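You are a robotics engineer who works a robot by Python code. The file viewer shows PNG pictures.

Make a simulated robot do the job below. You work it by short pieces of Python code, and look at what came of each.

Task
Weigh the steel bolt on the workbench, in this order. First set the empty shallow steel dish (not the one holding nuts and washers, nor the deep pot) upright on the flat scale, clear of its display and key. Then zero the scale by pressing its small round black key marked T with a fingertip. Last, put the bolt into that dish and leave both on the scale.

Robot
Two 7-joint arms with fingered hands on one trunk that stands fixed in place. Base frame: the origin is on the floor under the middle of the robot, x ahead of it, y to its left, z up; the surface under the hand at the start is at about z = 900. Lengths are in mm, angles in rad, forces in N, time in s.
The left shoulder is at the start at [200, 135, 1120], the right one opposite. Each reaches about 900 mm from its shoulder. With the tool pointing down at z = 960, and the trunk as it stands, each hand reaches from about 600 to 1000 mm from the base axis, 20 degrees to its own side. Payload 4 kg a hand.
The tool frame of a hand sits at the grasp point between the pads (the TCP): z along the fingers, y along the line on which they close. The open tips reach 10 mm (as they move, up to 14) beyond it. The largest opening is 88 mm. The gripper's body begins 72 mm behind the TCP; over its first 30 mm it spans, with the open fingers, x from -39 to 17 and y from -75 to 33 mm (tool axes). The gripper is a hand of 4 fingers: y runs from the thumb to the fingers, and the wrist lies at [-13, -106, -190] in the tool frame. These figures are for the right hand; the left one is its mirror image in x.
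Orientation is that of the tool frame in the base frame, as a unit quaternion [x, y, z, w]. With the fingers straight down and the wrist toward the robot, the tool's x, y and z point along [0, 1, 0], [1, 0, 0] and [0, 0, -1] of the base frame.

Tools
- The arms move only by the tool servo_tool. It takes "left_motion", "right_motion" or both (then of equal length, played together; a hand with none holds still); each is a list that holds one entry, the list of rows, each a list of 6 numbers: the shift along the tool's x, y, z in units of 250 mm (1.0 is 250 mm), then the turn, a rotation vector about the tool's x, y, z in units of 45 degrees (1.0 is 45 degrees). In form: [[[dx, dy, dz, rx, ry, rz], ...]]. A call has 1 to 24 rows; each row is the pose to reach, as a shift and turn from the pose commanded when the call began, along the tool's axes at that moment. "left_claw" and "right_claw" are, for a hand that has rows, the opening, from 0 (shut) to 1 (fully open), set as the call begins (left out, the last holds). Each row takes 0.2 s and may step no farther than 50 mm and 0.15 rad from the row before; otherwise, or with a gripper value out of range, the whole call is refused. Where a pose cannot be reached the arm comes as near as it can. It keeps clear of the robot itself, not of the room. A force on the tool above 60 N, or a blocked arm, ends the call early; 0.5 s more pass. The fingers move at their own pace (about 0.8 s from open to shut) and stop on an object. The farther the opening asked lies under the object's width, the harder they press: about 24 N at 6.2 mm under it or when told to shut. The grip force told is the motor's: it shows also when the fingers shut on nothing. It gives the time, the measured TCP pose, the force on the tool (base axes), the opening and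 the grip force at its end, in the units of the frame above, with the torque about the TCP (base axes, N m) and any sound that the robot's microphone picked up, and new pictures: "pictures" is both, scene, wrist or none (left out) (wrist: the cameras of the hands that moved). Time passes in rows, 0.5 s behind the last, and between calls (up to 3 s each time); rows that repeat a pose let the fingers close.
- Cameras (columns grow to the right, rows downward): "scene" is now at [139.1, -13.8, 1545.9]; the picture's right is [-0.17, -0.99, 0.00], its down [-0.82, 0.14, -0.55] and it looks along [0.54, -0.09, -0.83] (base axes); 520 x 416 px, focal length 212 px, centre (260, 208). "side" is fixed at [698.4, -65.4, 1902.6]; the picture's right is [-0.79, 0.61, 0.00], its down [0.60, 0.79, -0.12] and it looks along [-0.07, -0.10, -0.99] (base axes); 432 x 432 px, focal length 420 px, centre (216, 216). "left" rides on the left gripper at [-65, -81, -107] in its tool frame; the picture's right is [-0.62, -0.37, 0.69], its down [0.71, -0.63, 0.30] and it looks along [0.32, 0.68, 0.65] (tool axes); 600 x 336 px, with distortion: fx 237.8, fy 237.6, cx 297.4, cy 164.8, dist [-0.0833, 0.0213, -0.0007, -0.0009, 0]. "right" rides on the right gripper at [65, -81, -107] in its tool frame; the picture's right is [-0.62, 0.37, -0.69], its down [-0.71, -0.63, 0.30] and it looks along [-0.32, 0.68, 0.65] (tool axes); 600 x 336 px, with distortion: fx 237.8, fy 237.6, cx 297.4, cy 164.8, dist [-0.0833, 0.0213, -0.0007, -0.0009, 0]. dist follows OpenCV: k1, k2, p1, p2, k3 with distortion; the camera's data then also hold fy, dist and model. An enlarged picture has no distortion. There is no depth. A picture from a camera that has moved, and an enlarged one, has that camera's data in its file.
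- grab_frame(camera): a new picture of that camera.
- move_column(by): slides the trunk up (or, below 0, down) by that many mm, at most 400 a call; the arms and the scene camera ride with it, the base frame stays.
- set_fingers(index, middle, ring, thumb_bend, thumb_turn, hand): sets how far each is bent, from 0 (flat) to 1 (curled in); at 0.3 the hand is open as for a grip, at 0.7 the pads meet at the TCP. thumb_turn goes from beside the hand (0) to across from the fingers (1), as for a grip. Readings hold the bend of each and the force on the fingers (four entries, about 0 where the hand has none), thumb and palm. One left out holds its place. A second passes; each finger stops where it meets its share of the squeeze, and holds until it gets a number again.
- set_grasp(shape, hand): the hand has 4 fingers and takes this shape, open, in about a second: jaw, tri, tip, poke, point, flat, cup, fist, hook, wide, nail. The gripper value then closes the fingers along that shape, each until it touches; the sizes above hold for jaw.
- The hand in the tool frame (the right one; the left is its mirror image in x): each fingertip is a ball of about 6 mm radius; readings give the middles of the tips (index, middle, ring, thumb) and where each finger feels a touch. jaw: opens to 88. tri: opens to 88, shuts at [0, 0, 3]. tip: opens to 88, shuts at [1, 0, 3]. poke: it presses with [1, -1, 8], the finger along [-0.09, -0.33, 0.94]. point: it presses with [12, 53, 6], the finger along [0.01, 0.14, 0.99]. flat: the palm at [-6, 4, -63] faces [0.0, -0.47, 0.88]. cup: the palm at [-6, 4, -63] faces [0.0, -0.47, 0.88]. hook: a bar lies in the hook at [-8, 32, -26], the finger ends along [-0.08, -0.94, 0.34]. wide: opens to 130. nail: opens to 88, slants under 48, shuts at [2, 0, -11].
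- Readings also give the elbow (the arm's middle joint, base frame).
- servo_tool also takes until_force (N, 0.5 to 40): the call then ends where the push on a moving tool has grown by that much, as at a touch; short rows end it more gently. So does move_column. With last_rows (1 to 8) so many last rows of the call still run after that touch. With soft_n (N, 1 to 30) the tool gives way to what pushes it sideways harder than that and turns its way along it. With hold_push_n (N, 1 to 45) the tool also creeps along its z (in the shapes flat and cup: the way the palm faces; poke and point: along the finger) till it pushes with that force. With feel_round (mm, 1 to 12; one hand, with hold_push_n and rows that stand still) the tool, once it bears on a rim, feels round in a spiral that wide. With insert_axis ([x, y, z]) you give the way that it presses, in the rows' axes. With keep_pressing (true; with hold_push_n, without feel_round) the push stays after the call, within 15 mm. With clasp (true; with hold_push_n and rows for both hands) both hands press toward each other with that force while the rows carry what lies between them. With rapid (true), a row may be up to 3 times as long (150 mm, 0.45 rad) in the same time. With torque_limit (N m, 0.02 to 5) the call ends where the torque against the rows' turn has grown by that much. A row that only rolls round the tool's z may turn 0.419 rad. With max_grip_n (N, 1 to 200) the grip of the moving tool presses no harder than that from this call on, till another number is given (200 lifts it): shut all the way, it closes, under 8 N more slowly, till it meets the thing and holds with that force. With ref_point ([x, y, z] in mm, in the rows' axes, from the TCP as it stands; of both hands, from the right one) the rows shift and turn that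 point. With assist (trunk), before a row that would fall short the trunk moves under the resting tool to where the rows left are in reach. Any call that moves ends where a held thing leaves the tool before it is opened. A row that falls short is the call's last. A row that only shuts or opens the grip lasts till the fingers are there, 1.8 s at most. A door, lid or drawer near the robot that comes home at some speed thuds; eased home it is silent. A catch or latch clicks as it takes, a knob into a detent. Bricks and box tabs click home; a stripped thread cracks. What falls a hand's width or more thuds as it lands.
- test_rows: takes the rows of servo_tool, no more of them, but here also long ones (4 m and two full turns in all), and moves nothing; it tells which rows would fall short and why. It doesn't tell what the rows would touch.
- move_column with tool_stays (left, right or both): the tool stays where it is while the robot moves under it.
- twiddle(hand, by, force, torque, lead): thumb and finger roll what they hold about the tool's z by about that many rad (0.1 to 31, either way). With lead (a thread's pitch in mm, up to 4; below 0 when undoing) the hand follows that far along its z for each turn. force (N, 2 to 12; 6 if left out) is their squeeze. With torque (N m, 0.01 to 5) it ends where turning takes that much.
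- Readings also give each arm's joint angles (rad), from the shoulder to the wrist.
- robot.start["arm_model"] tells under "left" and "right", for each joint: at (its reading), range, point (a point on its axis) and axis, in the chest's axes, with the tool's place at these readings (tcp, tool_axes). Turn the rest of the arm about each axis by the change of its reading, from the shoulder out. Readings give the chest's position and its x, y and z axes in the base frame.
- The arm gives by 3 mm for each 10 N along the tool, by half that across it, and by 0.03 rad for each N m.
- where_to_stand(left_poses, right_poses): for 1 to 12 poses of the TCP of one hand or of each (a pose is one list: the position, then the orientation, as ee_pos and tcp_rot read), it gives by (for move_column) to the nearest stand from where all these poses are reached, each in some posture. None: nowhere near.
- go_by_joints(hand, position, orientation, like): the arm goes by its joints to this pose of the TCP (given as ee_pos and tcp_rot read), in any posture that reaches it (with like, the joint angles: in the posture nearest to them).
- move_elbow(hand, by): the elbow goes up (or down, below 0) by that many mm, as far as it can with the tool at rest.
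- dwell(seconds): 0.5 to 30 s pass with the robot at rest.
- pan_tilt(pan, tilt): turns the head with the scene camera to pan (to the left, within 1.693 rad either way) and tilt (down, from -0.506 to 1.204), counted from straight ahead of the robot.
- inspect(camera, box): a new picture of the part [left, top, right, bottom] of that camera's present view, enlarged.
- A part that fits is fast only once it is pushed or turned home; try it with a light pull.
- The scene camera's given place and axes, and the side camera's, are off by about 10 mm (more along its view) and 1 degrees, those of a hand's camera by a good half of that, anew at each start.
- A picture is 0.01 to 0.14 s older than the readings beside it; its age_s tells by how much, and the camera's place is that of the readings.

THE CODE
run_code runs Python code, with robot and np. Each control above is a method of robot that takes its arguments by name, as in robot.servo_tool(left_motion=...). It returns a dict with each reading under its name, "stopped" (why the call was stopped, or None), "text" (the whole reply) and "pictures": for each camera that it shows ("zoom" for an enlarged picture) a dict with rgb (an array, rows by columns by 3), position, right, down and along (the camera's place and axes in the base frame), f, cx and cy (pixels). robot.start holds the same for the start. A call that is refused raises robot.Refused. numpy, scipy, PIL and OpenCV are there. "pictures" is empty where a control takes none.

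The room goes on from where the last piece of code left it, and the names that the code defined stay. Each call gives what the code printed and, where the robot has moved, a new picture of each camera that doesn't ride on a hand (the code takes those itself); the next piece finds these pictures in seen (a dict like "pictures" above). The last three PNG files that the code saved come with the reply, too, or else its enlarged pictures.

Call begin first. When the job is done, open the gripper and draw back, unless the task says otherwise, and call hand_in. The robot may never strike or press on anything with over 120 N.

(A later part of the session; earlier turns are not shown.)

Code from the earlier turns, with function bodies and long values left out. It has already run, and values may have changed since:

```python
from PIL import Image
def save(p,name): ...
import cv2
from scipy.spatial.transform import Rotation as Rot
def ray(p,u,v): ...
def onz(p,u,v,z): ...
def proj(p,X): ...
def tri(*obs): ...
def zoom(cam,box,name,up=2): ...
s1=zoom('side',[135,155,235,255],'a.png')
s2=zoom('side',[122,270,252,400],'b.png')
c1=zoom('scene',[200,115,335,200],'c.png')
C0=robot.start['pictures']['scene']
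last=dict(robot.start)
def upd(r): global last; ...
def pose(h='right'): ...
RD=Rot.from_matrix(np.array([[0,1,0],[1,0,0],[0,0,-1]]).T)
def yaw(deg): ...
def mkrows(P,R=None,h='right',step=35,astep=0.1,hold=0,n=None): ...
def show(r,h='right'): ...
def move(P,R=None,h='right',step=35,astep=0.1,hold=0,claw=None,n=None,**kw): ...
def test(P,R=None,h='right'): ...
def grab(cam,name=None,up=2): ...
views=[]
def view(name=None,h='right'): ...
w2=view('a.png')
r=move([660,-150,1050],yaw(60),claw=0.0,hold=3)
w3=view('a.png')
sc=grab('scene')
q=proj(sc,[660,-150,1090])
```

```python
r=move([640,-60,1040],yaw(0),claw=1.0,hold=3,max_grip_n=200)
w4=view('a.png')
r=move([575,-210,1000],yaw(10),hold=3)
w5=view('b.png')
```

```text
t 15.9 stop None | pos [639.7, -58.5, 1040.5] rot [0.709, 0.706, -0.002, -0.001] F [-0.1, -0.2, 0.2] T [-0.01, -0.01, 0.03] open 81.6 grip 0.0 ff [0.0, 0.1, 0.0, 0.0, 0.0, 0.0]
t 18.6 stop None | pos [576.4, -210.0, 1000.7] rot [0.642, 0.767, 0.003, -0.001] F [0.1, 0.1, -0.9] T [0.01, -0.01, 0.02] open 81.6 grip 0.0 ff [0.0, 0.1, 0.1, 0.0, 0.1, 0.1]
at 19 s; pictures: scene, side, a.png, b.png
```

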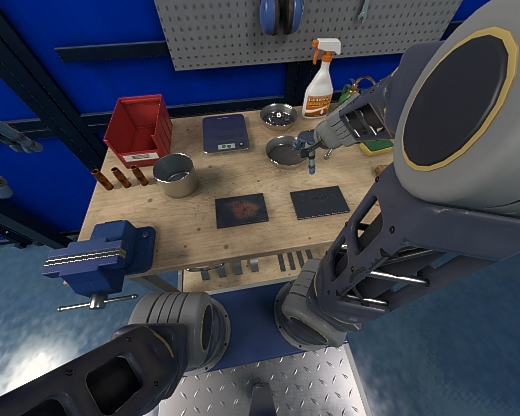

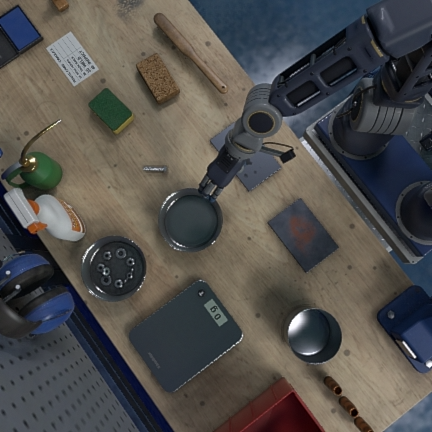

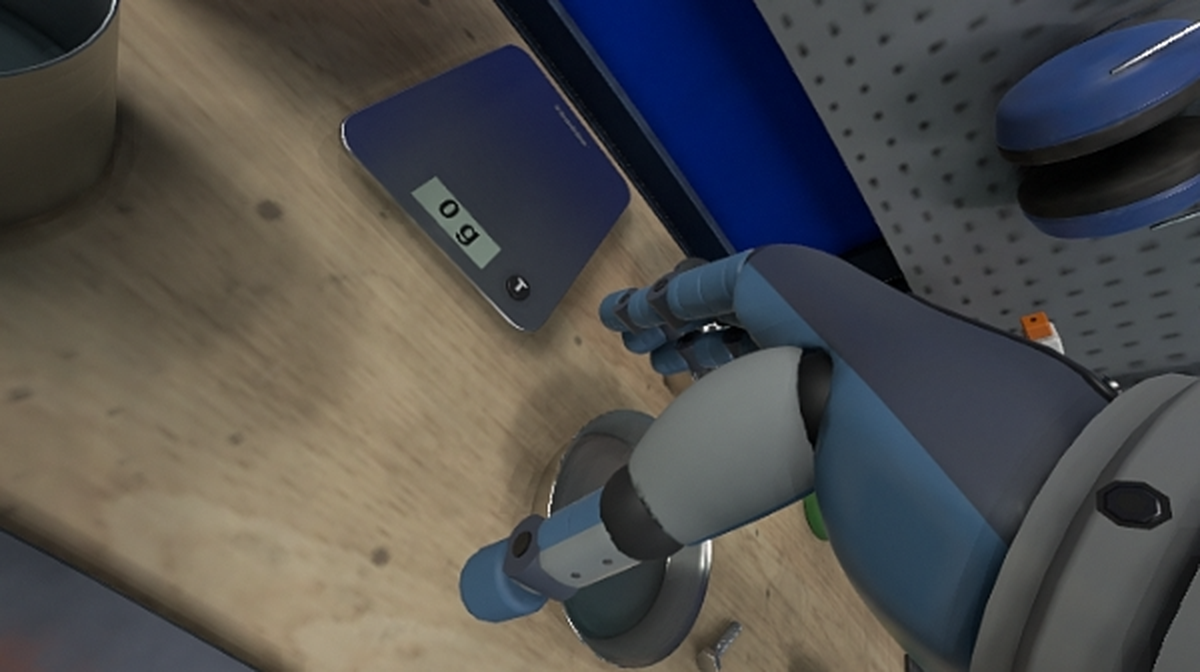

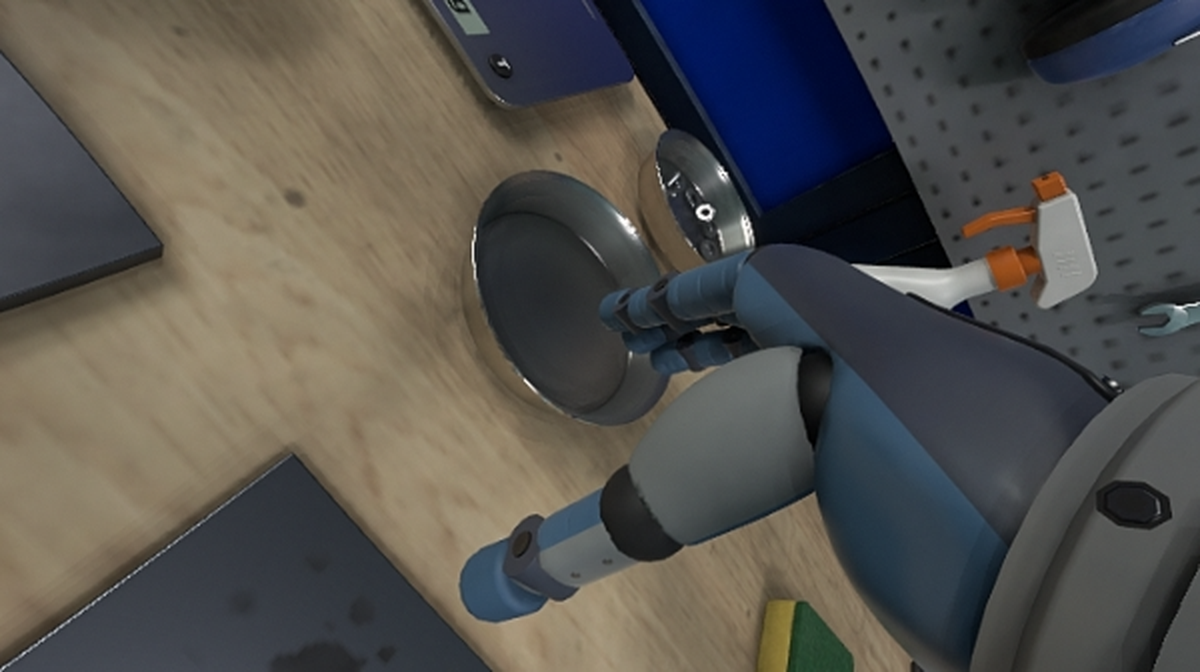

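```python
from scipy.optimize import least_squares
def h2(u,v): return ((u-0.5)/2,(v-0.5)/2)
obs=[] # (name, view, camkey, u, v, sigma)
def addw(w,d):
    for k,q in d.items(): obs.append((k,w,'r',*h2(*q),0.6))
addw(w2,dict(key=(395,114),kn1=(205,315),kn2=(469,189),pl1=(89,407),pl2=(249,557),wash=(627,211),d1=(361,90),d2=(380,77),noz=(938,172)))
addw(w3,dict(key=(572,337),kn1=(305,315),pl1=(170,276),pl2=(38,474),wash=(712,590),kn3=(490,175),d1=(561,302),d2=(585,312),d3=(586,248),d4=(564,236)))
addw(w4,dict(key=(518,287),kn1=(380,556),kn2=(578,341),kn3=(269,210),d1=(482,269),d2=(501,249),d3=(436,177),d4=(411,193),btip=(735,627)))
addw(w5,dict(key=(501,65),kn1=(294,199),kn2=(558,157),pl1=(162,246),pl2=(293,454),wash=(705,212),d1=(467,35),d2=(490,33)))
for k,q in dict(key=(528,154),d1=(600,192),d2=(543,232),d3=(648,376),d4=(704,333),kn2=(363,43),logo=(211,598)).items(): obs.append((k,s2,'side',*q,2.5))
for k,q in dict(btip=(74,119),bhead=(272,124)).items(): obs.append((k,s1,'side',*q,5))
for k,q in dict(key=(335,482),d1=(291,506),d2=(288,473),d3=(174,486),d4=(177,520),kn2=(450,459),kn1=(451,746),kn3=(121,641),wash=(594,262),btip=(953,512),bhead=(917,575),logo=(205,280),pl2=None).items():
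    if q: obs.append((k,c1,'scene',*q,2.5))
def corr(p,x):
    # x: 3 translation (camera axes), 3 rotvec (camera axes)
    M=np.array([p['right'],p['down'],p['along']]).T
    U,_,Vt=np.linalg.svd(M); M=U@Vt
    M2=M@Rot.from_rotvec(x[3:]).as_matrix()
    q=dict(p); q['position']=np.array(p['position'])+M@x[:3]; q['right'],q['down'],q['along']=M2.T
    return q
def bundle():
    global CAL,PT
    names=sorted({o[0] for o in obs}); names=[n for n in names if sum(o[0]==n for o in obs)>1]
    X0=[tri(*[(o[1],o[3],o[4]) for o in obs if o[0]==n])[0] for n in names]
    ck=['r','side','scene']
    def res(x):
        out=[]
        for o in obs:
            if o[0] not in names: continue
            c=x[6*ck.index(o[2]):][:6]; X=x[18+3*names.index(o[0]):][:3]
            out+=list((proj(corr(o[1],c),X)-o[3:5])/o[5])
        out+=list(x[:3]/5)+list(x[3:6]/0.01)+list(x[6:9]/10)+list(x[9:12]/0.017)+list(x[12:15]/10)+list(x[15:18]/0.017)
        return np.array(out)
    s=least_squares(res,np.r_[np.zeros(18),np.ravel(X0)],loss='soft_l1',x_scale='jac')
    CAL={k:s.x[6*i:6*i+6] for i,k in enumerate(ck)}; PT={n:s.x[18+3*i:21+3*i] for i,n in enumerate(names)}
    cov=np.linalg.inv(s.jac.T@s.jac); sd=np.sqrt(np.diag(cov))
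    for i,k in enumerate(ck): print(k,CAL[k][:3],np.degrees(CAL[k][3:]),sd[6*i:6*i+3])
    for i,n in enumerate(names): print(n,PT[n],sd[18+3*i:21+3*i])
    print('rms',np.sqrt(np.mean(s.fun**2)),np.abs(s.fun).max())
bundle()
```

```text
r [1.62 0.64 0.1 ] [-0.08  0.14  0.13] [3.29 1.72 3.06]
side [-2.59  1.52  1.93] [ 0.03 -0.58 -0.26] [9.23 8.55 5.77]
scene [-2.3  -1.99  4.38] [ 0.32 -0.41 -0.04] [6.24 6.39 5.13]
bhead [ 661.22 -331.76  913.33] [2.15 2.4  5.75]
btip [ 704.06 -367.43  908.71] [1.7  2.56 5.33]
d1 [758.54 -21.63 920.28] [0.97 0.65 4.69]
d2 [781.66 -21.54 921.21] [0.98 0.68 4.73]
d3 [782.19  38.14 920.47] [1.17 0.76 4.82]
d4 [758.42  38.51 920.06] [1.09 0.7  4.79]
key [769.82 -46.08 921.57] [0.89 0.63 4.68]
kn1 [603.69 -80.97 901.81] [0.52 0.45 4.59]
kn2 [ 794.56 -111.56  903.36] [1.16 0.78 4.83]
kn3 [696.85  74.32 901.49] [1.19 0.9  5.02]
logo [944.81   7.7  922.56] [2.15 1.48 6.  ]
pl1 [546.78 -85.31 909.8 ] [0.47 0.57 4.77]
pl2 [ 536.24 -170.78  910.78] [0.48 0.57 4.84]
wash [ 917.99 -217.12  925.73] [5.74 1.49 5.82]
rms 0.6072704569514292 5.463492937360286
at 19 s; pictures: none, as the robot has not moved
```

```python
def W(p): return corr(p,CAL['r'])
def SD(p): return corr(p,CAL['side'])
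def SC(p): return corr(p,CAL['scene'])
def fitcirc(sets,x0):
    def res(x):
        o=[]
        for p,pts in sets:
            for q in pts:
                X=onz(p,*q,x[2]); o.append(np.hypot(X[0]-x[0],X[1]-x[1])-x[3])
        return o
    s=least_squares(res,x0); return s.x,np.array(s.fun)
rim=[(SD(s1),[(200,562),(760,562),(480,284),(480,841),(283,365),(677,365),(677,760),(283,760)]),
     (SC(c1),[(500,525),(800,540),(645,422),(655,642)]),
     (W(w2),[h2(*q) for q in [(381,330),(470,229),(505,469),(560,276),(420,430)]]),
     (W(w5),[h2(*q) for q in [(471,260),(538,170),(608,425),(530,385)]]),
     (W(w3),[h2(*q) for q in [(584,570),(450,408),(288,600),(340,470)]])]
x,f=fitcirc(rim,[685,-194,935,75]); print(x,f); RIM=x
bot=[(SD(s1),[(258,573),(716,573),(487,345),(487,801)]),(SC(c1),[(521,562),(768,572),(640,478)]),
     (W(w2),[h2(*q) for q in [(556,370),(460,265),(490,453),(520,292)]]),(W(w3),[h2(*q) for q in [(538,560),(440,438),(500,465)]])]
x,f=fitcirc(bot,[685,-194,905,62]); print(x,f); BOT=x
def overlay(p,pts,name,up=2,col=(255,0,0)):
    im=cv2.resize(np.asarray(p['rgb']).astype(np.uint8),None,fx=up,fy=up,interpolation=cv2.INTER_CUBIC)
    for X in pts:
        q=proj(p,X)*up+(up-1)/2
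        if np.all(np.abs(q)<5000): cv2.circle(im,(int(round(q[0])),int(round(q[1]))),1,col,-1)
    Image.fromarray(im).save(name)
def circ(c,n=48): return [[c[0]+c[3]*np.cos(t),c[1]+c[3]*np.sin(t),c[2]] for t in np.linspace(0,2*np.pi,n,endpoint=False)]
p,R=w5['tcp']
overlay(W(w5),circ(RIM)+circ(BOT)+[p+R.apply(t) for t in w5['tips']],'a.png')
for q in [(530,45),(825,440),(315,835),(25,440)]: print(onz(SD(s2),*q,920))
```

```text
[ 689.18 -194.83  944.71   74.11] [-0.49  0.97  0.09  0.47 -0.15  0.25  1.14 -0.51 -0.24  0.89  0.28  0.19 -0.22  0.13 -1.11  0.43  0.55  0.87 -0.63  0.02 -0.18  0.03 -1.18 -0.07 -1.54]
[ 689.17 -194.85  916.31   62.39] [-0.48  0.88  0.2   0.35  0.35  1.09 -0.2  -0.22  0.05 -1.41  0.02  1.05 -0.41 -1.27]
[747.07 -75.68 920.  ]
[746.97  92.07 920.  ]
[962.93  91.05 920.  ]
[965.53 -73.12 920.  ]
at 19 s; pictures: a.png
```

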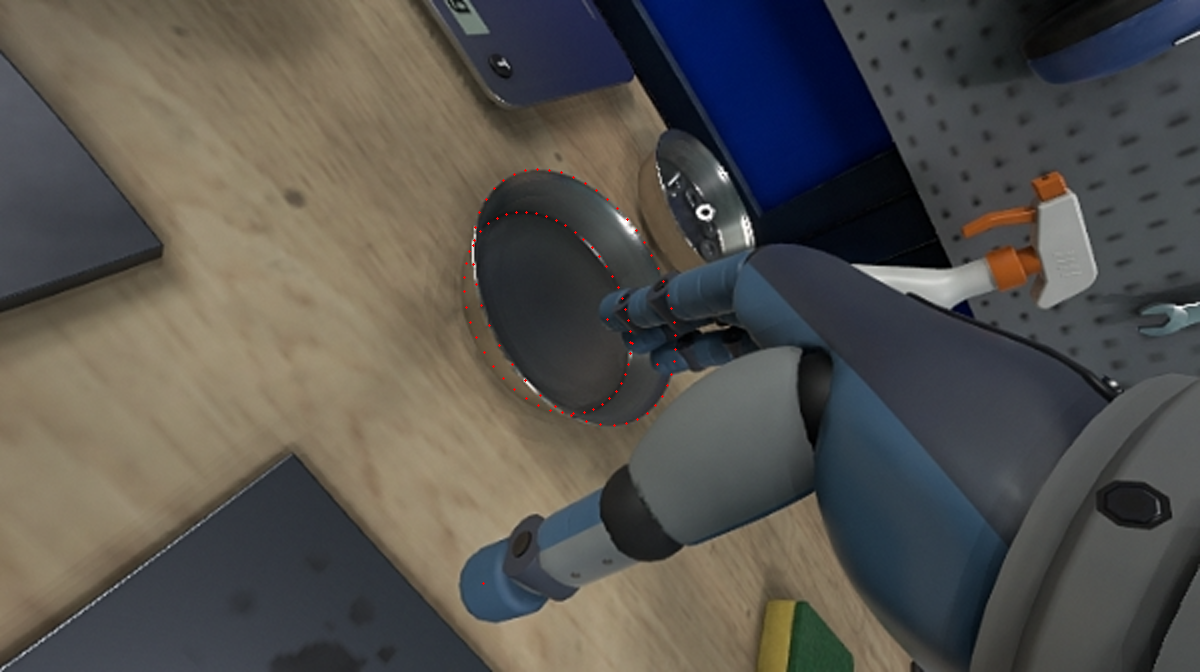

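```python
r=move([580,-125,975],RD,claw=0.0,hold=3)
r=move([580,-125,928],RD,step=20,hold=2)
r=move([580,-125,902],RD,step=2,until_force=2.5); print(r['text'])
p,R=pose(); print([p+R.apply(t) for t in r['right_fingertips']])
r=move([580,-125,975],RD,step=20)
```

```text
t 23.0 stop None | pos [580.1, -125.0, 971.8] rot [0.708, 0.707, -0.004, 0.0] F [0.0, -1.0, -0.1] T [0.0, 0.0, 0.01] open 52.5 grip 0.2 ff [0.1, 0.1, 0.0, 0.1, 0.0, 0.1]
t 25.2 stop None | pos [578.9, -124.4, 929.6] rot [0.707, 0.707, 0.002, 0.002] F [0.3, 0.2, -0.7] T [-0.05, 0.01, 0.0] open 22.2 grip 0.0 ff [0.0, 0.0, 0.1, 0.0, 0.1, 0.0]
t 28.5 stop stopped in row 12 (right hand): the force on the tool changed by as much as was asked; the commanded pose now lies on the row's line, as far along as the tool got | pos [580.7, -126.5, 909.5] rot [0.707, 0.707, 0.002, 0.002] F [0.0, 0.4, 0.8] T [0.0, -0.02, -0.02] open 0.0 grip 24.0 ff [0.0, 0.0, 0.0, 0.0, 0.0, 0.1]
   > stopped in row 12 (right hand): the force on the tool changed by as much as was asked; the commanded pose now lies on the row's line, as far along as the tool got
time_s: 28.5
left_ee_pos: [446.1, 332.0, 1190.0]
left_tcp_rot: [0.707, 0.708, -0.001, 0.0]
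left_wrist_force: [-0.1, 0.8, -0.8]
left_wrist_torque: [0.0, -0.02, 0.02]
left_opening: 87.6
left_grip_force: 0.0
left_shape: jaw
left_bend: [0.3, 0.3, 0.3, 0.3, 0.97]
left_finger forces: [0.1, 0.0, 0.0, 0.1, 0.1, 0.1]
left_fingertips: [[-5.1, 48.1, 1.8], [8.9, 50.4, 3.1], [23.0, 48.9, -0.1], [0.3, -49.4, 2.0]]
left_joint angles: [-0.147, -0.471, -0.71, 1.939, 0.049, 1.018, -0.606]
left_elbow: [68.3, 177.3, 1347.3]
right_ee_pos: [580.7, -126.5, 909.5]
right_tcp_rot: [0.707, 0.707, 0.002, 0.002]
right_wrist_force: [0.0, 0.4, 0.8]
right_wrist_torque: [0.0, -0.02, -0.02]
right_opening: 0.0
right_grip_force: 24.0
right_shape: jaw
right_bend: [0.71, 0.71, 0.71, 0.7, 1.0]
right_finger forces: [0.0, 0.0, 0.0, 0.0, 0.0, 0.1]
right_fingertips: [[6.6, 4.0, 2.7], [-9.3, 0.5, 2.3], [-23.0, 1.9, -0.7], [-0.9, 3.7, -0.8]]
right_joint angles: [0.281, 0.145, 0.283, 2.499, 0.208, -0.154, -0.23]
right_elbow: [288.1, -148.4, 1361.3]
right joints allow a turn about the tool's z of: [0.0, 0.0]
trunk travel left (down, up): [-465.0, 305.0]
chest position: [200.7, 0.0, 1008.9]
chest axes: [[1.0, 0.0, -0.001], [0.0, 1.0, -0.0001], [0.001, 0.0001, 1.0]]
head pan, tilt: [-0.171, 0.984]
stopped in row 12 (right hand): the force on the tool changed by as much as was asked; the commanded pose now lies on the row's line, as far along as the tool got
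[array([ 584.72, -119.9 ,  906.82]), array([ 581.21, -135.8 ,  907.2 ]), array([ 582.6 , -149.5 ,  910.21]), array([ 584.4 , -127.4 ,  910.32])]
t 29.8 stop None | pos [580.0, -126.1, 974.7] rot [0.708, 0.707, -0.002, -0.003] F [0.4, 0.3, 0.0] T [0.04, -0.02, 0.02] open 0.0 grip 24.1 ff [0.0, 0.0, 0.1, 0.0, 0.0, 0.0]
at 30 s; pictures: scene, side
```

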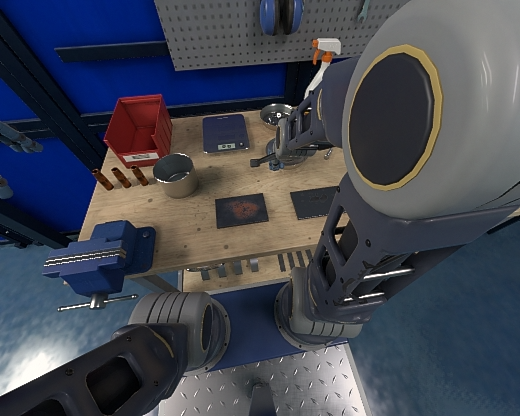

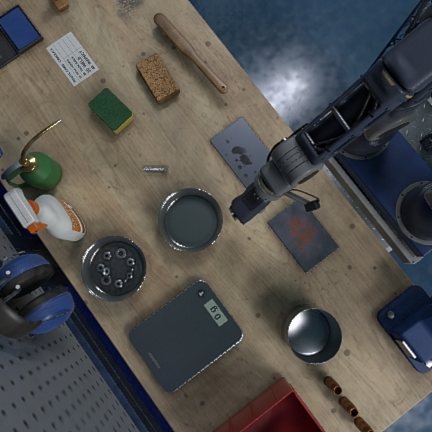

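```python
def ori(yw,tilt): return Rot.from_euler('z',yw,degrees=True)*Rot.from_euler('y',-tilt,degrees=True)*RD
print(ori(0,22).as_matrix())
def P7(P,R): return list(map(float,P))+list(map(float,R.as_quat()))
DC=np.array([689.2,-194.8]); TG=np.array([873,8.])
def gp(c,yw,z,r=67.5): return np.array([c[0]-r*np.cos(np.radians(yw)),c[1]-r*np.sin(np.radians(yw)),z])
for yw in (-20,0,20,40,60):
    R=ori(yw,22)
    a=[P7(gp(DC,yw,927),R),P7(gp(DC,yw,1000),R)]; b=[P7(gp(TG,yw,946),R),P7(gp(TG,yw,1010),R)]
    print(yw,[robot.where_to_stand(right_poses=q)['text'] for q in (a,b,a+b)])
test(gp(DC,0,1000),ori(0,22))
```

```text
[[ 0.    0.93  0.37]
 [ 1.    0.    0.  ]
 [ 0.    0.37 -0.93]]
-20 ['by: 0.0', 'by: 0.0', 'by: 0.0']
0 ['by: 0.0', 'by: 0.0', 'by: 0.0']
20 ['by: 0.0', 'by: 0.0', 'by: 0.0']
40 ['by: 0.0', 'by: 0.0', 'by: 0.0']
60 ['by: 0.0', 'by: 100.0', 'by: 100.0']
every row is in reach
right fingertips at the last pose, as now bent (base frame): [[627.0, -187.0, 999.0], [624.0, -202.0, 998.0], [624.0, -216.0, 1001.0], [625.0, -194.0, 1002.0]]
at 30 s; pictures: scene, side
```

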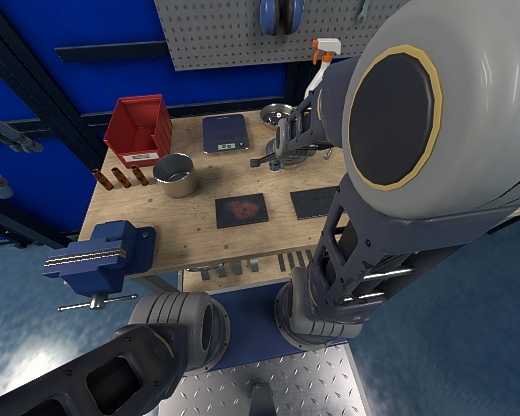

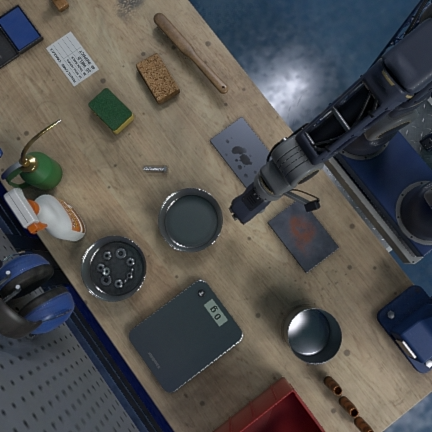

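```python
def pathrows(wps,h='right',step=45,astep=0.14):
    p0,r0=pose(h); rows=[]; pa,ra=p0,r0
    for P,R in wps:
        P=np.array(P,float); w=(ra.inv()*R).as_rotvec()
        n=int(max(1,np.ceil(np.linalg.norm(P-pa)/step),np.ceil(np.linalg.norm(w)/astep)))
        for i in range(1,n+1):
            p=pa+(P-pa)*i/n; r=ra*Rot.from_rotvec(w*i/n)
            rows.append(list(map(float,np.r_[r0.inv().apply(p-p0)/250,(r0.inv()*r).as_rotvec()/(np.pi/4)])))
        pa,ra=P,R
    return rows
def testp(wps,h='right'):
    print(robot.test_rows(**{h+'_motion':[pathrows(wps,h)]})['text'])
YW=10; RG=ori(YW,22)
testp([(gp(DC,YW,1000),RG),(gp(DC,YW,927),RG),(gp(DC,YW,1010),RG),(gp(TG,YW,1010),RG),(gp(TG,YW,946),RG)])
r=move([590,-150,1010],ori(5,10))
r=upd(robot.set_grasp(shape='tri',hand='right')); show(r); print(r['right_fingertips'])
G=gp(DC,YW,927); zt=RG.apply([0,0,1])
r=move(G-zt*60,RG,claw=0.4,hold=5); print(r['right_fingertips'],r['right_joint angles'],r['right_elbow'])
w6=view('a.png')
p,R=pose()
overlay(W(w6),circ(RIM)+circ(BOT)+[p+R.apply(t) for t in w6['tips']],'a.png')
```

```text
every row is in reach
right fingertips at the last pose, as now bent (base frame): [[810.0, 5.0, 945.0], [810.0, -10.0, 944.0], [812.0, -24.0, 947.0], [810.0, -2.0, 948.0]]
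t 30.8 stop None | pos [589.5, -150.0, 1009.4] rot [0.672, 0.735, 0.065, 0.059] F [-0.4, 0.1, 0.1] T [0.01, 0.01, 0.01] open 0.0 grip 23.8 ff [0.1, 0.0, 0.0, 0.0, 0.0, 0.1]
t 31.7 stop None | pos [589.4, -149.8, 1009.6] rot [0.672, 0.735, 0.065, 0.059] F [-0.1, -0.7, 0.2] T [0.0, -0.01, -0.01] open 82.2 grip 0.1 ff [0.0, 0.0, 0.1, 0.0, 0.1, 0.0]
[[6.6, 42.0, 4.7], [-7.5, 44.6, 5.0], [-20.9, -6.4, -44.4], [-0.6, -45.1, 3.1]]
t 33.6 stop None | pos [601.2, -211.7, 984.2] rot [0.629, 0.753, 0.145, 0.124] F [0.2, 0.0, -0.5] T [-0.01, -0.02, 0.04] open 35.3 grip 0.0 ff [0.0, 0.0, 0.0, 0.1, 0.0, 0.1]
[[7.9, 23.6, 2.5], [-7.5, 23.9, 2.8], [-21.1, -6.1, -46.3], [-0.3, -24.5, 1.8]] [-0.311, 0.079, -0.794, 2.505, 2.066, 0.681, -2.51] [259.7, -145.8, 1366.9]
at 34 s; pictures: scene, side, a.png
```

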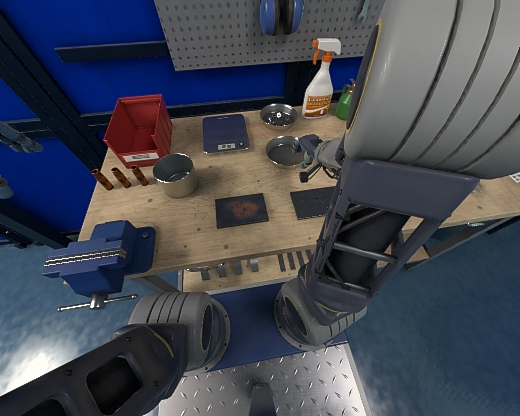

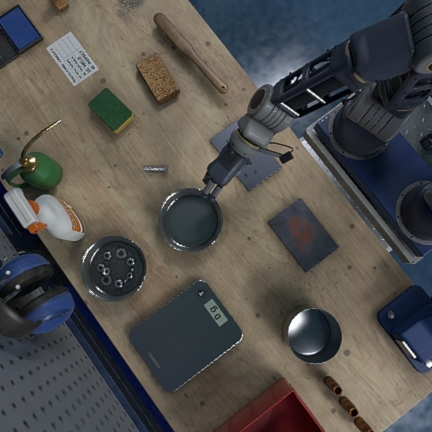

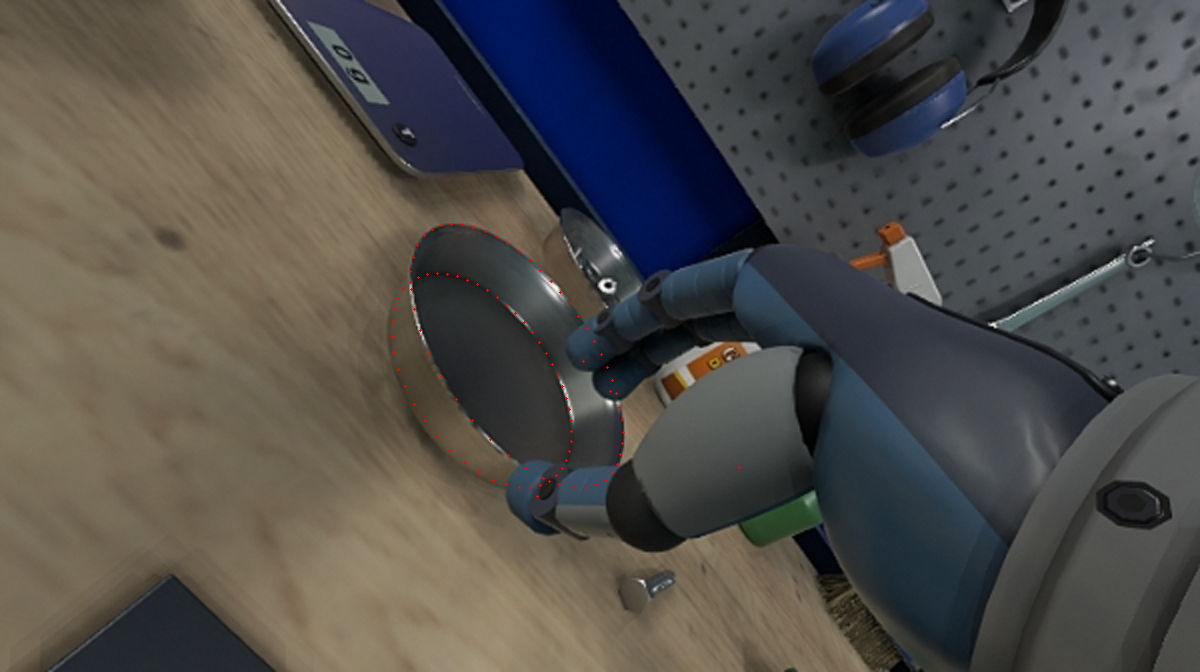

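```python
zz=zoom('right',[170,100,330,270],'b.png')
G=gp(DC,YW,926,r=67.3)
r=move(G-zt*25,RG,step=12,hold=1)
r=move(G,RG,step=4,hold=1,until_force=3)
print(r['right_fingertips'],r['right_joint angles'],r['right_elbow'])
w7=view()
p,R=pose()
overlay(W(w7),circ(RIM)+circ(BOT)+[p+R.apply(t) for t in w7['tips']],'a.png')
```

```text
t 35.1 stop None | pos [613.1, -205.6, 947.2] rot [0.632, 0.751, 0.148, 0.121] F [0.4, -0.2, -1.4] T [0.03, -0.03, 0.01] open 35.3 grip 0.1 ff [0.0, 0.1, 0.1, 0.1, 0.0, 0.0]
t 36.7 stop None | pos [624.1, -206.8, 927.1] rot [0.632, 0.752, 0.143, 0.122] F [0.3, -0.4, -0.4] T [-0.02, -0.02, 0.01] open 35.3 grip 0.1 ff [0.0, 0.1, 0.1, 0.0, 0.0, 0.0]
[[7.9, 23.6, 2.5], [-7.5, 23.9, 2.8], [-21.1, -6.1, -46.3], [-0.3, -24.5, 1.8]] [-0.272, 0.349, -0.764, 2.501, 2.253, 0.909, -2.618] [351.5, -120.2, 1339.1]
at 37 s; pictures: scene, side, b.png, a.png
```

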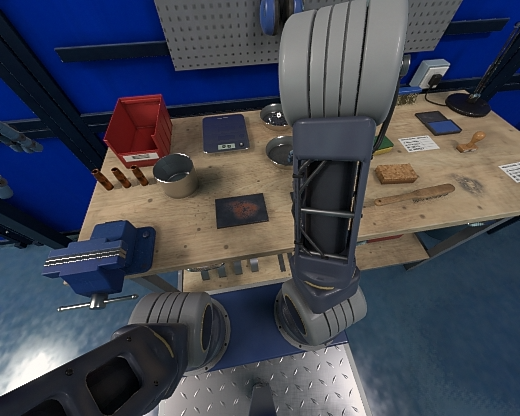

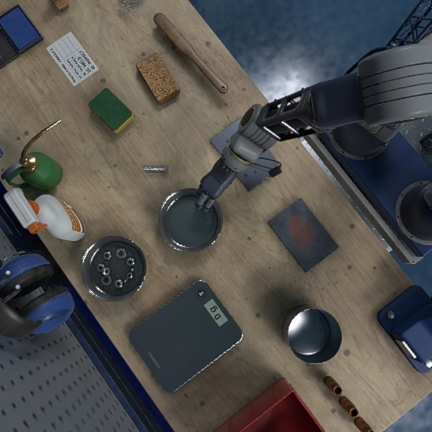

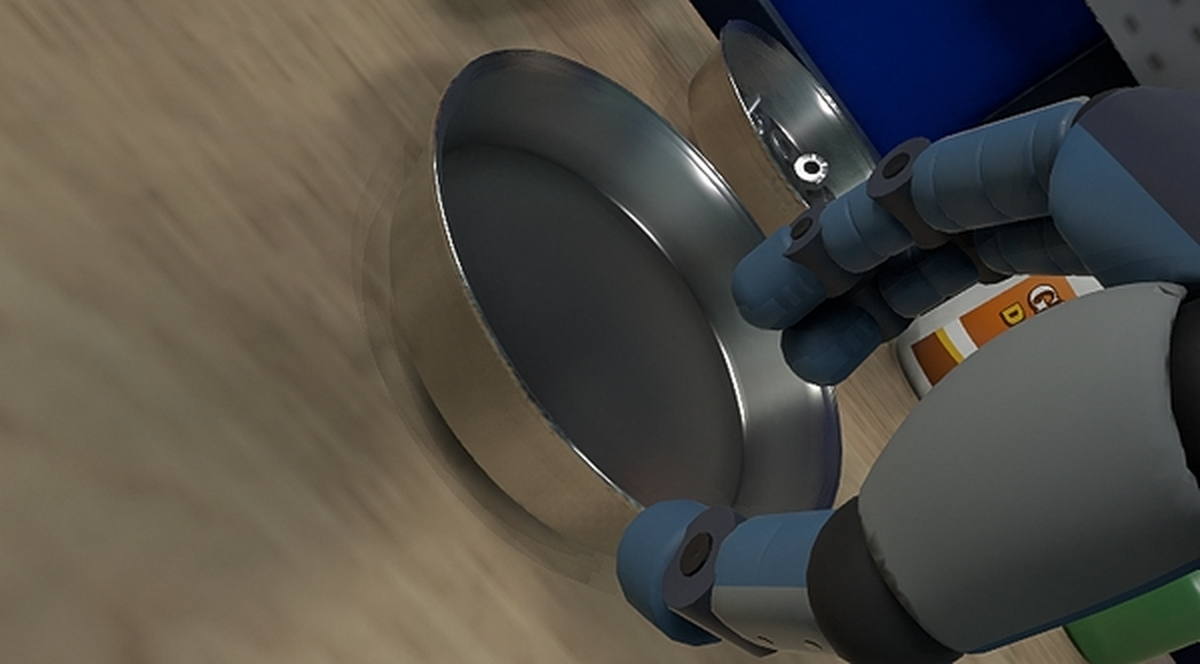

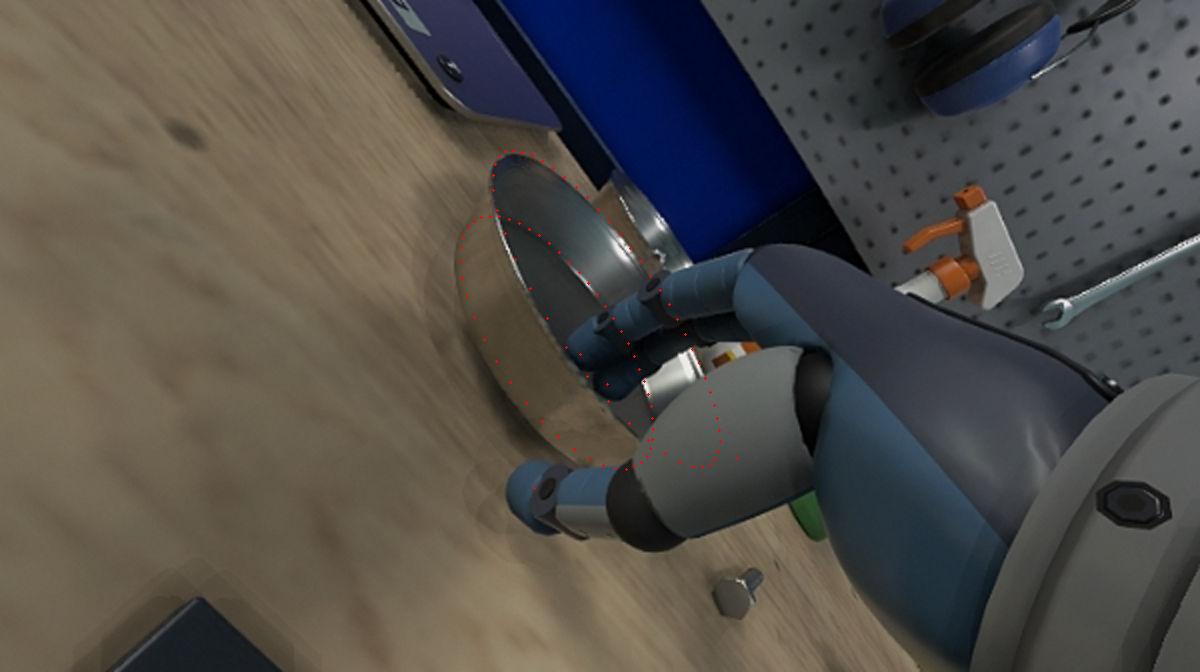

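```python
G2=gp(DC,YW,924.5,r=67.0)
r=move(G2,RG,step=2,hold=1,until_force=3)
def still(n=5,claw=None,h='right',**kw):
    a={h+'_motion':[[[0.]*6]*n]}
    if claw is not None: a[h+'_claw']=claw
    r=upd(robot.servo_tool(**a,**kw)); show(r,h); return r
r=still(6,claw=0.15)
r=still(10,claw=0.0); print(r['text'])
w8=view()
p,R=pose()
overlay(W(w8),circ(RIM)+circ(BOT)+[p+R.apply(t) for t in w8['tips']],'a.png')
```

```text
t 37.5 stop None | pos [622.8, -206.4, 924.2] rot [0.629, 0.753, 0.149, 0.123] F [0.6, 0.3, 0.6] T [-0.01, -0.02, 0.0] open 35.3 grip 0.0 ff [0.1, 0.0, 0.0, 0.0, 0.1, 0.1]
t 39.7 stop None | pos [622.8, -206.5, 924.3] rot [0.629, 0.753, 0.149, 0.123] F [-0.7, 0.2, 0.7] T [0.02, -0.02, 0.02] open 12.2 grip 0.1 ff [0.0, 0.1, 0.1, 0.0, 0.0, 0.1]
t 42.5 stop None | pos [622.7, -206.4, 924.1] rot [0.628, 0.754, 0.15, 0.122] F [-2.0, 0.8, -0.3] T [-0.02, 0.0, 0.04] open 0.0 grip 24.3 ff [9.6, 11.4, 0.1, 0.1, 22.5, 0.0]
   > right_touch: [[5.1, 2.2, 3.4], [-8.6, 2.2, 3.2], -, [-0.1, -0.8, 2.6]]
time_s: 42.5
left_ee_pos: [446.2, 332.0, 1190.0]
left_tcp_rot: [0.707, 0.708, -0.001, 0.0]
left_wrist_force: [0.3, -0.1, -0.2]
left_mean force: [-0.06, 0.04, -0.19]
left_wrist_torque: [-0.01, -0.01, -0.01]
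left_opening: 87.6
left_grip_force: 0.1
left_shape: jaw
left_bend: [0.3, 0.3, 0.3, 0.3, 0.97]
left_finger forces: [0.0, 0.0, 0.1, 0.0, 0.1, 0.0]
left_fingertips: [[-5.1, 48.1, 1.8], [8.9, 50.4, 3.1], [23.0, 48.9, -0.1], [0.3, -49.4, 2.0]]
left_joint angles: [-0.147, -0.471, -0.71, 1.937, 0.049, 1.019, -0.606]
left_elbow: [66.4, 181.7, 1344.0]
right_ee_pos: [622.7, -206.4, 924.1]
right_tcp_rot: [0.628, 0.754, 0.15, 0.122]
right_wrist_force: [-2.0, 0.8, -0.3]
right_mean force: [-0.15, 0.1, 0.07]
right_wrist_torque: [-0.02, 0.0, 0.04]
right_opening: 0.0
right_grip_force: 24.3
right_shape: tri
right_bend: [0.7, 0.7, 1.0, 0.71, 1.0]
right_finger forces: [9.6, 11.4, 0.1, 0.1, 22.5, 0.0]
right_fingertips: [[3.5, 5.2, 2.9], [-8.1, 5.5, 3.4], [-20.4, -3.8, -55.2], [-0.9, -5.1, 2.6]]
right_touch: [[5.1, 2.2, 3.4], [-8.6, 2.2, 3.2], -, [-0.1, -0.8, 2.6]]
right_joint angles: [-0.26, 0.367, -0.759, 2.508, 2.255, 0.946, -2.625]
right_elbow: [353.8, -120.0, 1337.0]
right joints allow a turn about the tool's z of: [0.349, -4.014]
trunk travel left (down, up): [-465.0, 305.0]
chest position: [200.7, 0.0, 1008.9]
chest axes: [[1.0, 0.0, -0.001], [0.0, 1.0, -0.0001], [0.001, 0.0001, 1.0]]
head pan, tilt: [-0.171, 0.984]
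at 43 s; pictures: scene, side, a.png
```

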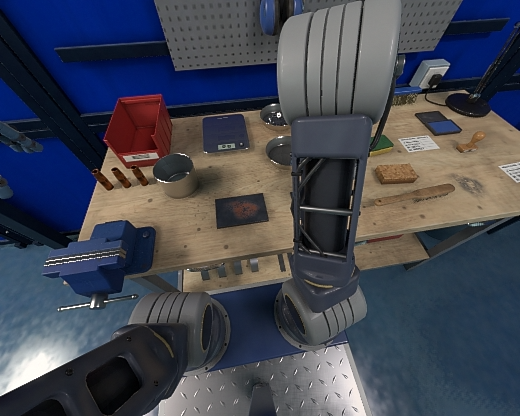

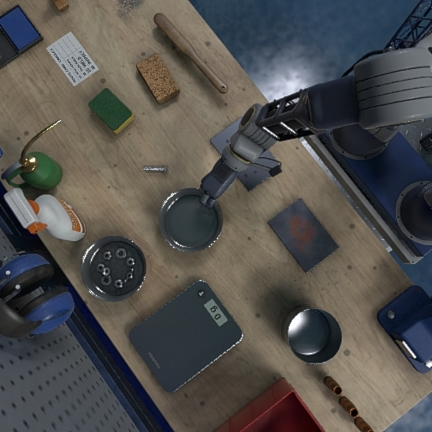

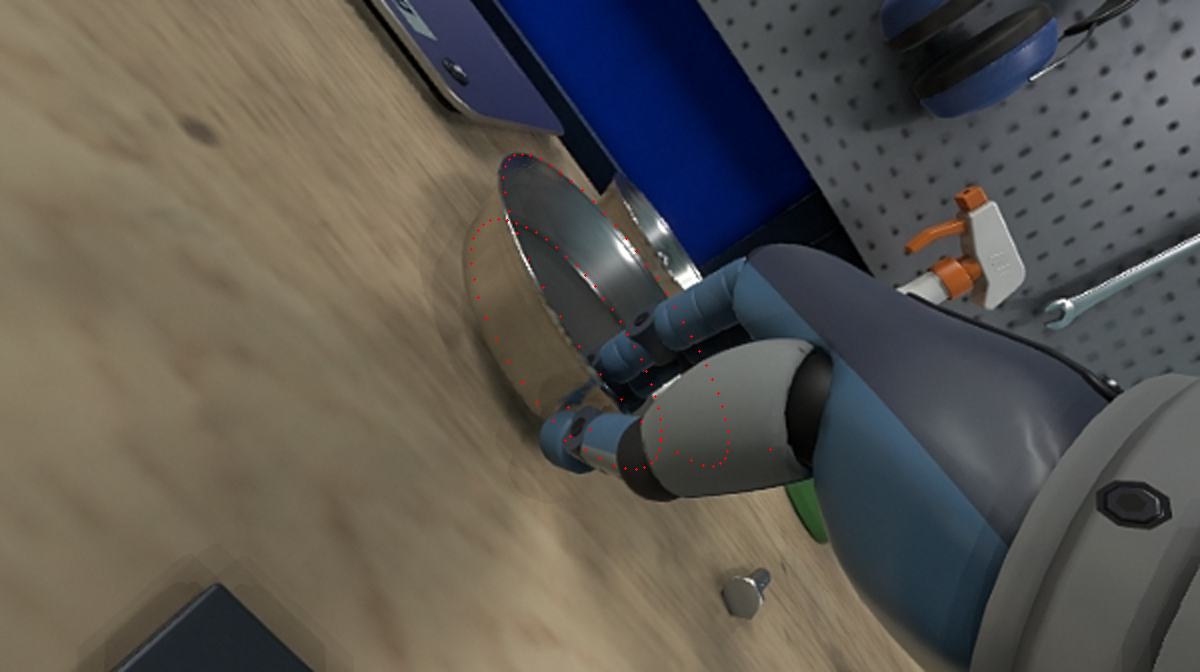

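```python
pg,Rg=pose()
RIMt=Rg.inv().apply(np.array(circ(RIM))-pg); BOTt=Rg.inv().apply(np.array(circ(BOT))-pg)
def ovd(name):
    w=view(); p,R=pose()
    overlay(W(w),list(p+R.apply(RIMt))+list(p+R.apply(BOTt)),name); return w
r=move(pg+[0,0,25],RG,step=4,hold=4); print(r.get('right_mean force'),r['right_touch'],r['right_fingertips'])
w9=ovd('a.png')
```

```text
t 44.9 stop None | pos [620.9, -205.8, 949.6] rot [0.634, 0.749, 0.143, 0.125] F [-0.2, 0.6, -2.0] T [0.0, 0.04, 0.03] open 0.0 grip 24.0 ff [11.2, 11.7, 0.0, 0.0, 22.7, 0.1]
   > right_touch: [[5.1, 2.0, 2.0], [-8.0, 3.3, 2.9], -, [-1.4, -1.6, 2.7]]
[0.5, 0.15, -2.04] [[5.1, 2.0, 2.0], [-8.0, 3.3, 2.9], None, [-1.4, -1.6, 2.7]] [[4.5, 5.3, 3.9], [-8.1, 5.5, 3.4], [-20.4, -3.8, -55.2], [-1.0, -4.0, 1.3]]
at 45 s; pictures: scene, side, a.png
```

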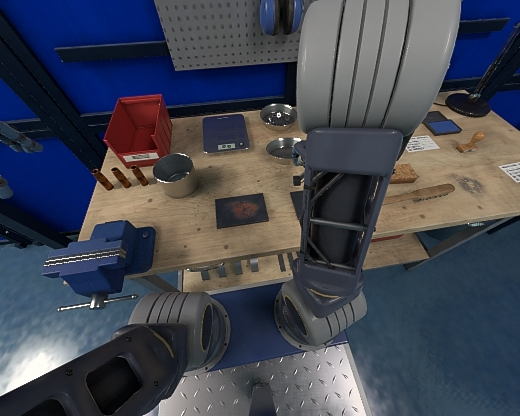

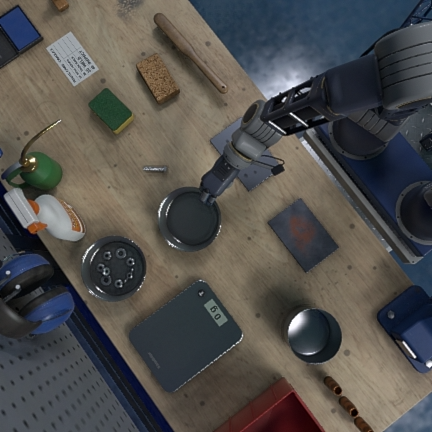

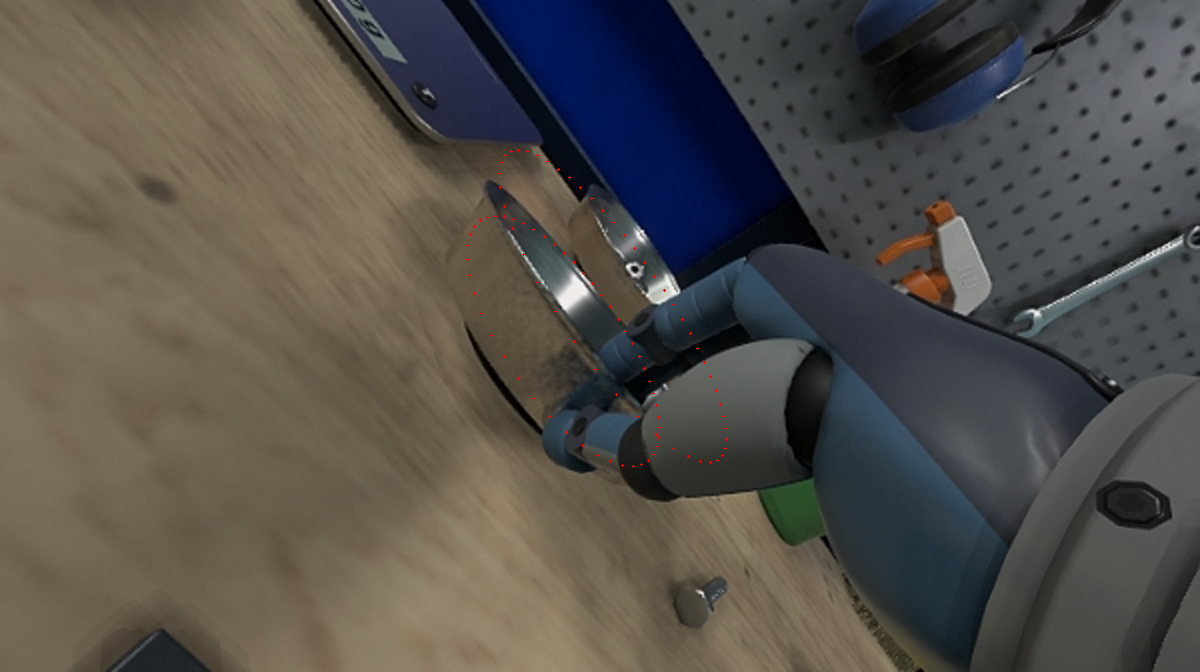

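```python
def dishpts(ang,roll=0,sh=(0,0,0),p=None,R=None):
    if p is None: p,R=pose()
    piv=np.array([0,0,2.])
    Q=Rot.from_euler('xy',[-ang,roll],degrees=True)
    f=lambda A: p+R.apply(Q.apply(A-piv)+piv+np.array(sh))
    return f(RIMt+Rg.inv().apply([0,0,-1.5])),f(BOTt+Rg.inv().apply([0,0,-1.5]))
for a,n in ((10,'a.png'),(15,'b.png')):
    A,B=dishpts(a); print(a,A[:,2].min(),A[:,2].max(),B[:,2].min())
    overlay(W(w9),list(A)+list(B),n)
r=upd(robot.dwell(seconds=2)); show(r); print(r['right_mean force'],r['right_touch'])
zz=zoom('right',[200,70,350,240],'c.png')
```

```text
10 967.1637528661229 991.9633764351814 941.1143792189906
15 966.1580044625041 1003.5827846073802 941.6259171958584
t 46.9 stop None | pos [620.9, -205.8, 949.7] rot [0.635, 0.749, 0.143, 0.126] F [0.5, 0.8, -1.2] T [0.02, 0.1, 0.02] open 0.0 grip 24.6 ff [11.6, 12.3, 0.0, 0.0, 23.4, 0.1]
   > right_touch: [[4.9, 2.8, 2.9], [-8.5, 3.7, 2.9], -, [-1.2, -1.3, 3.5]]
[-0.07, 0.13, -1.63] [[4.9, 2.8, 2.9], [-8.5, 3.7, 2.9], None, [-1.2, -1.3, 3.5]]
at 47 s; pictures: scene, side, a.png, b.png, c.png
```

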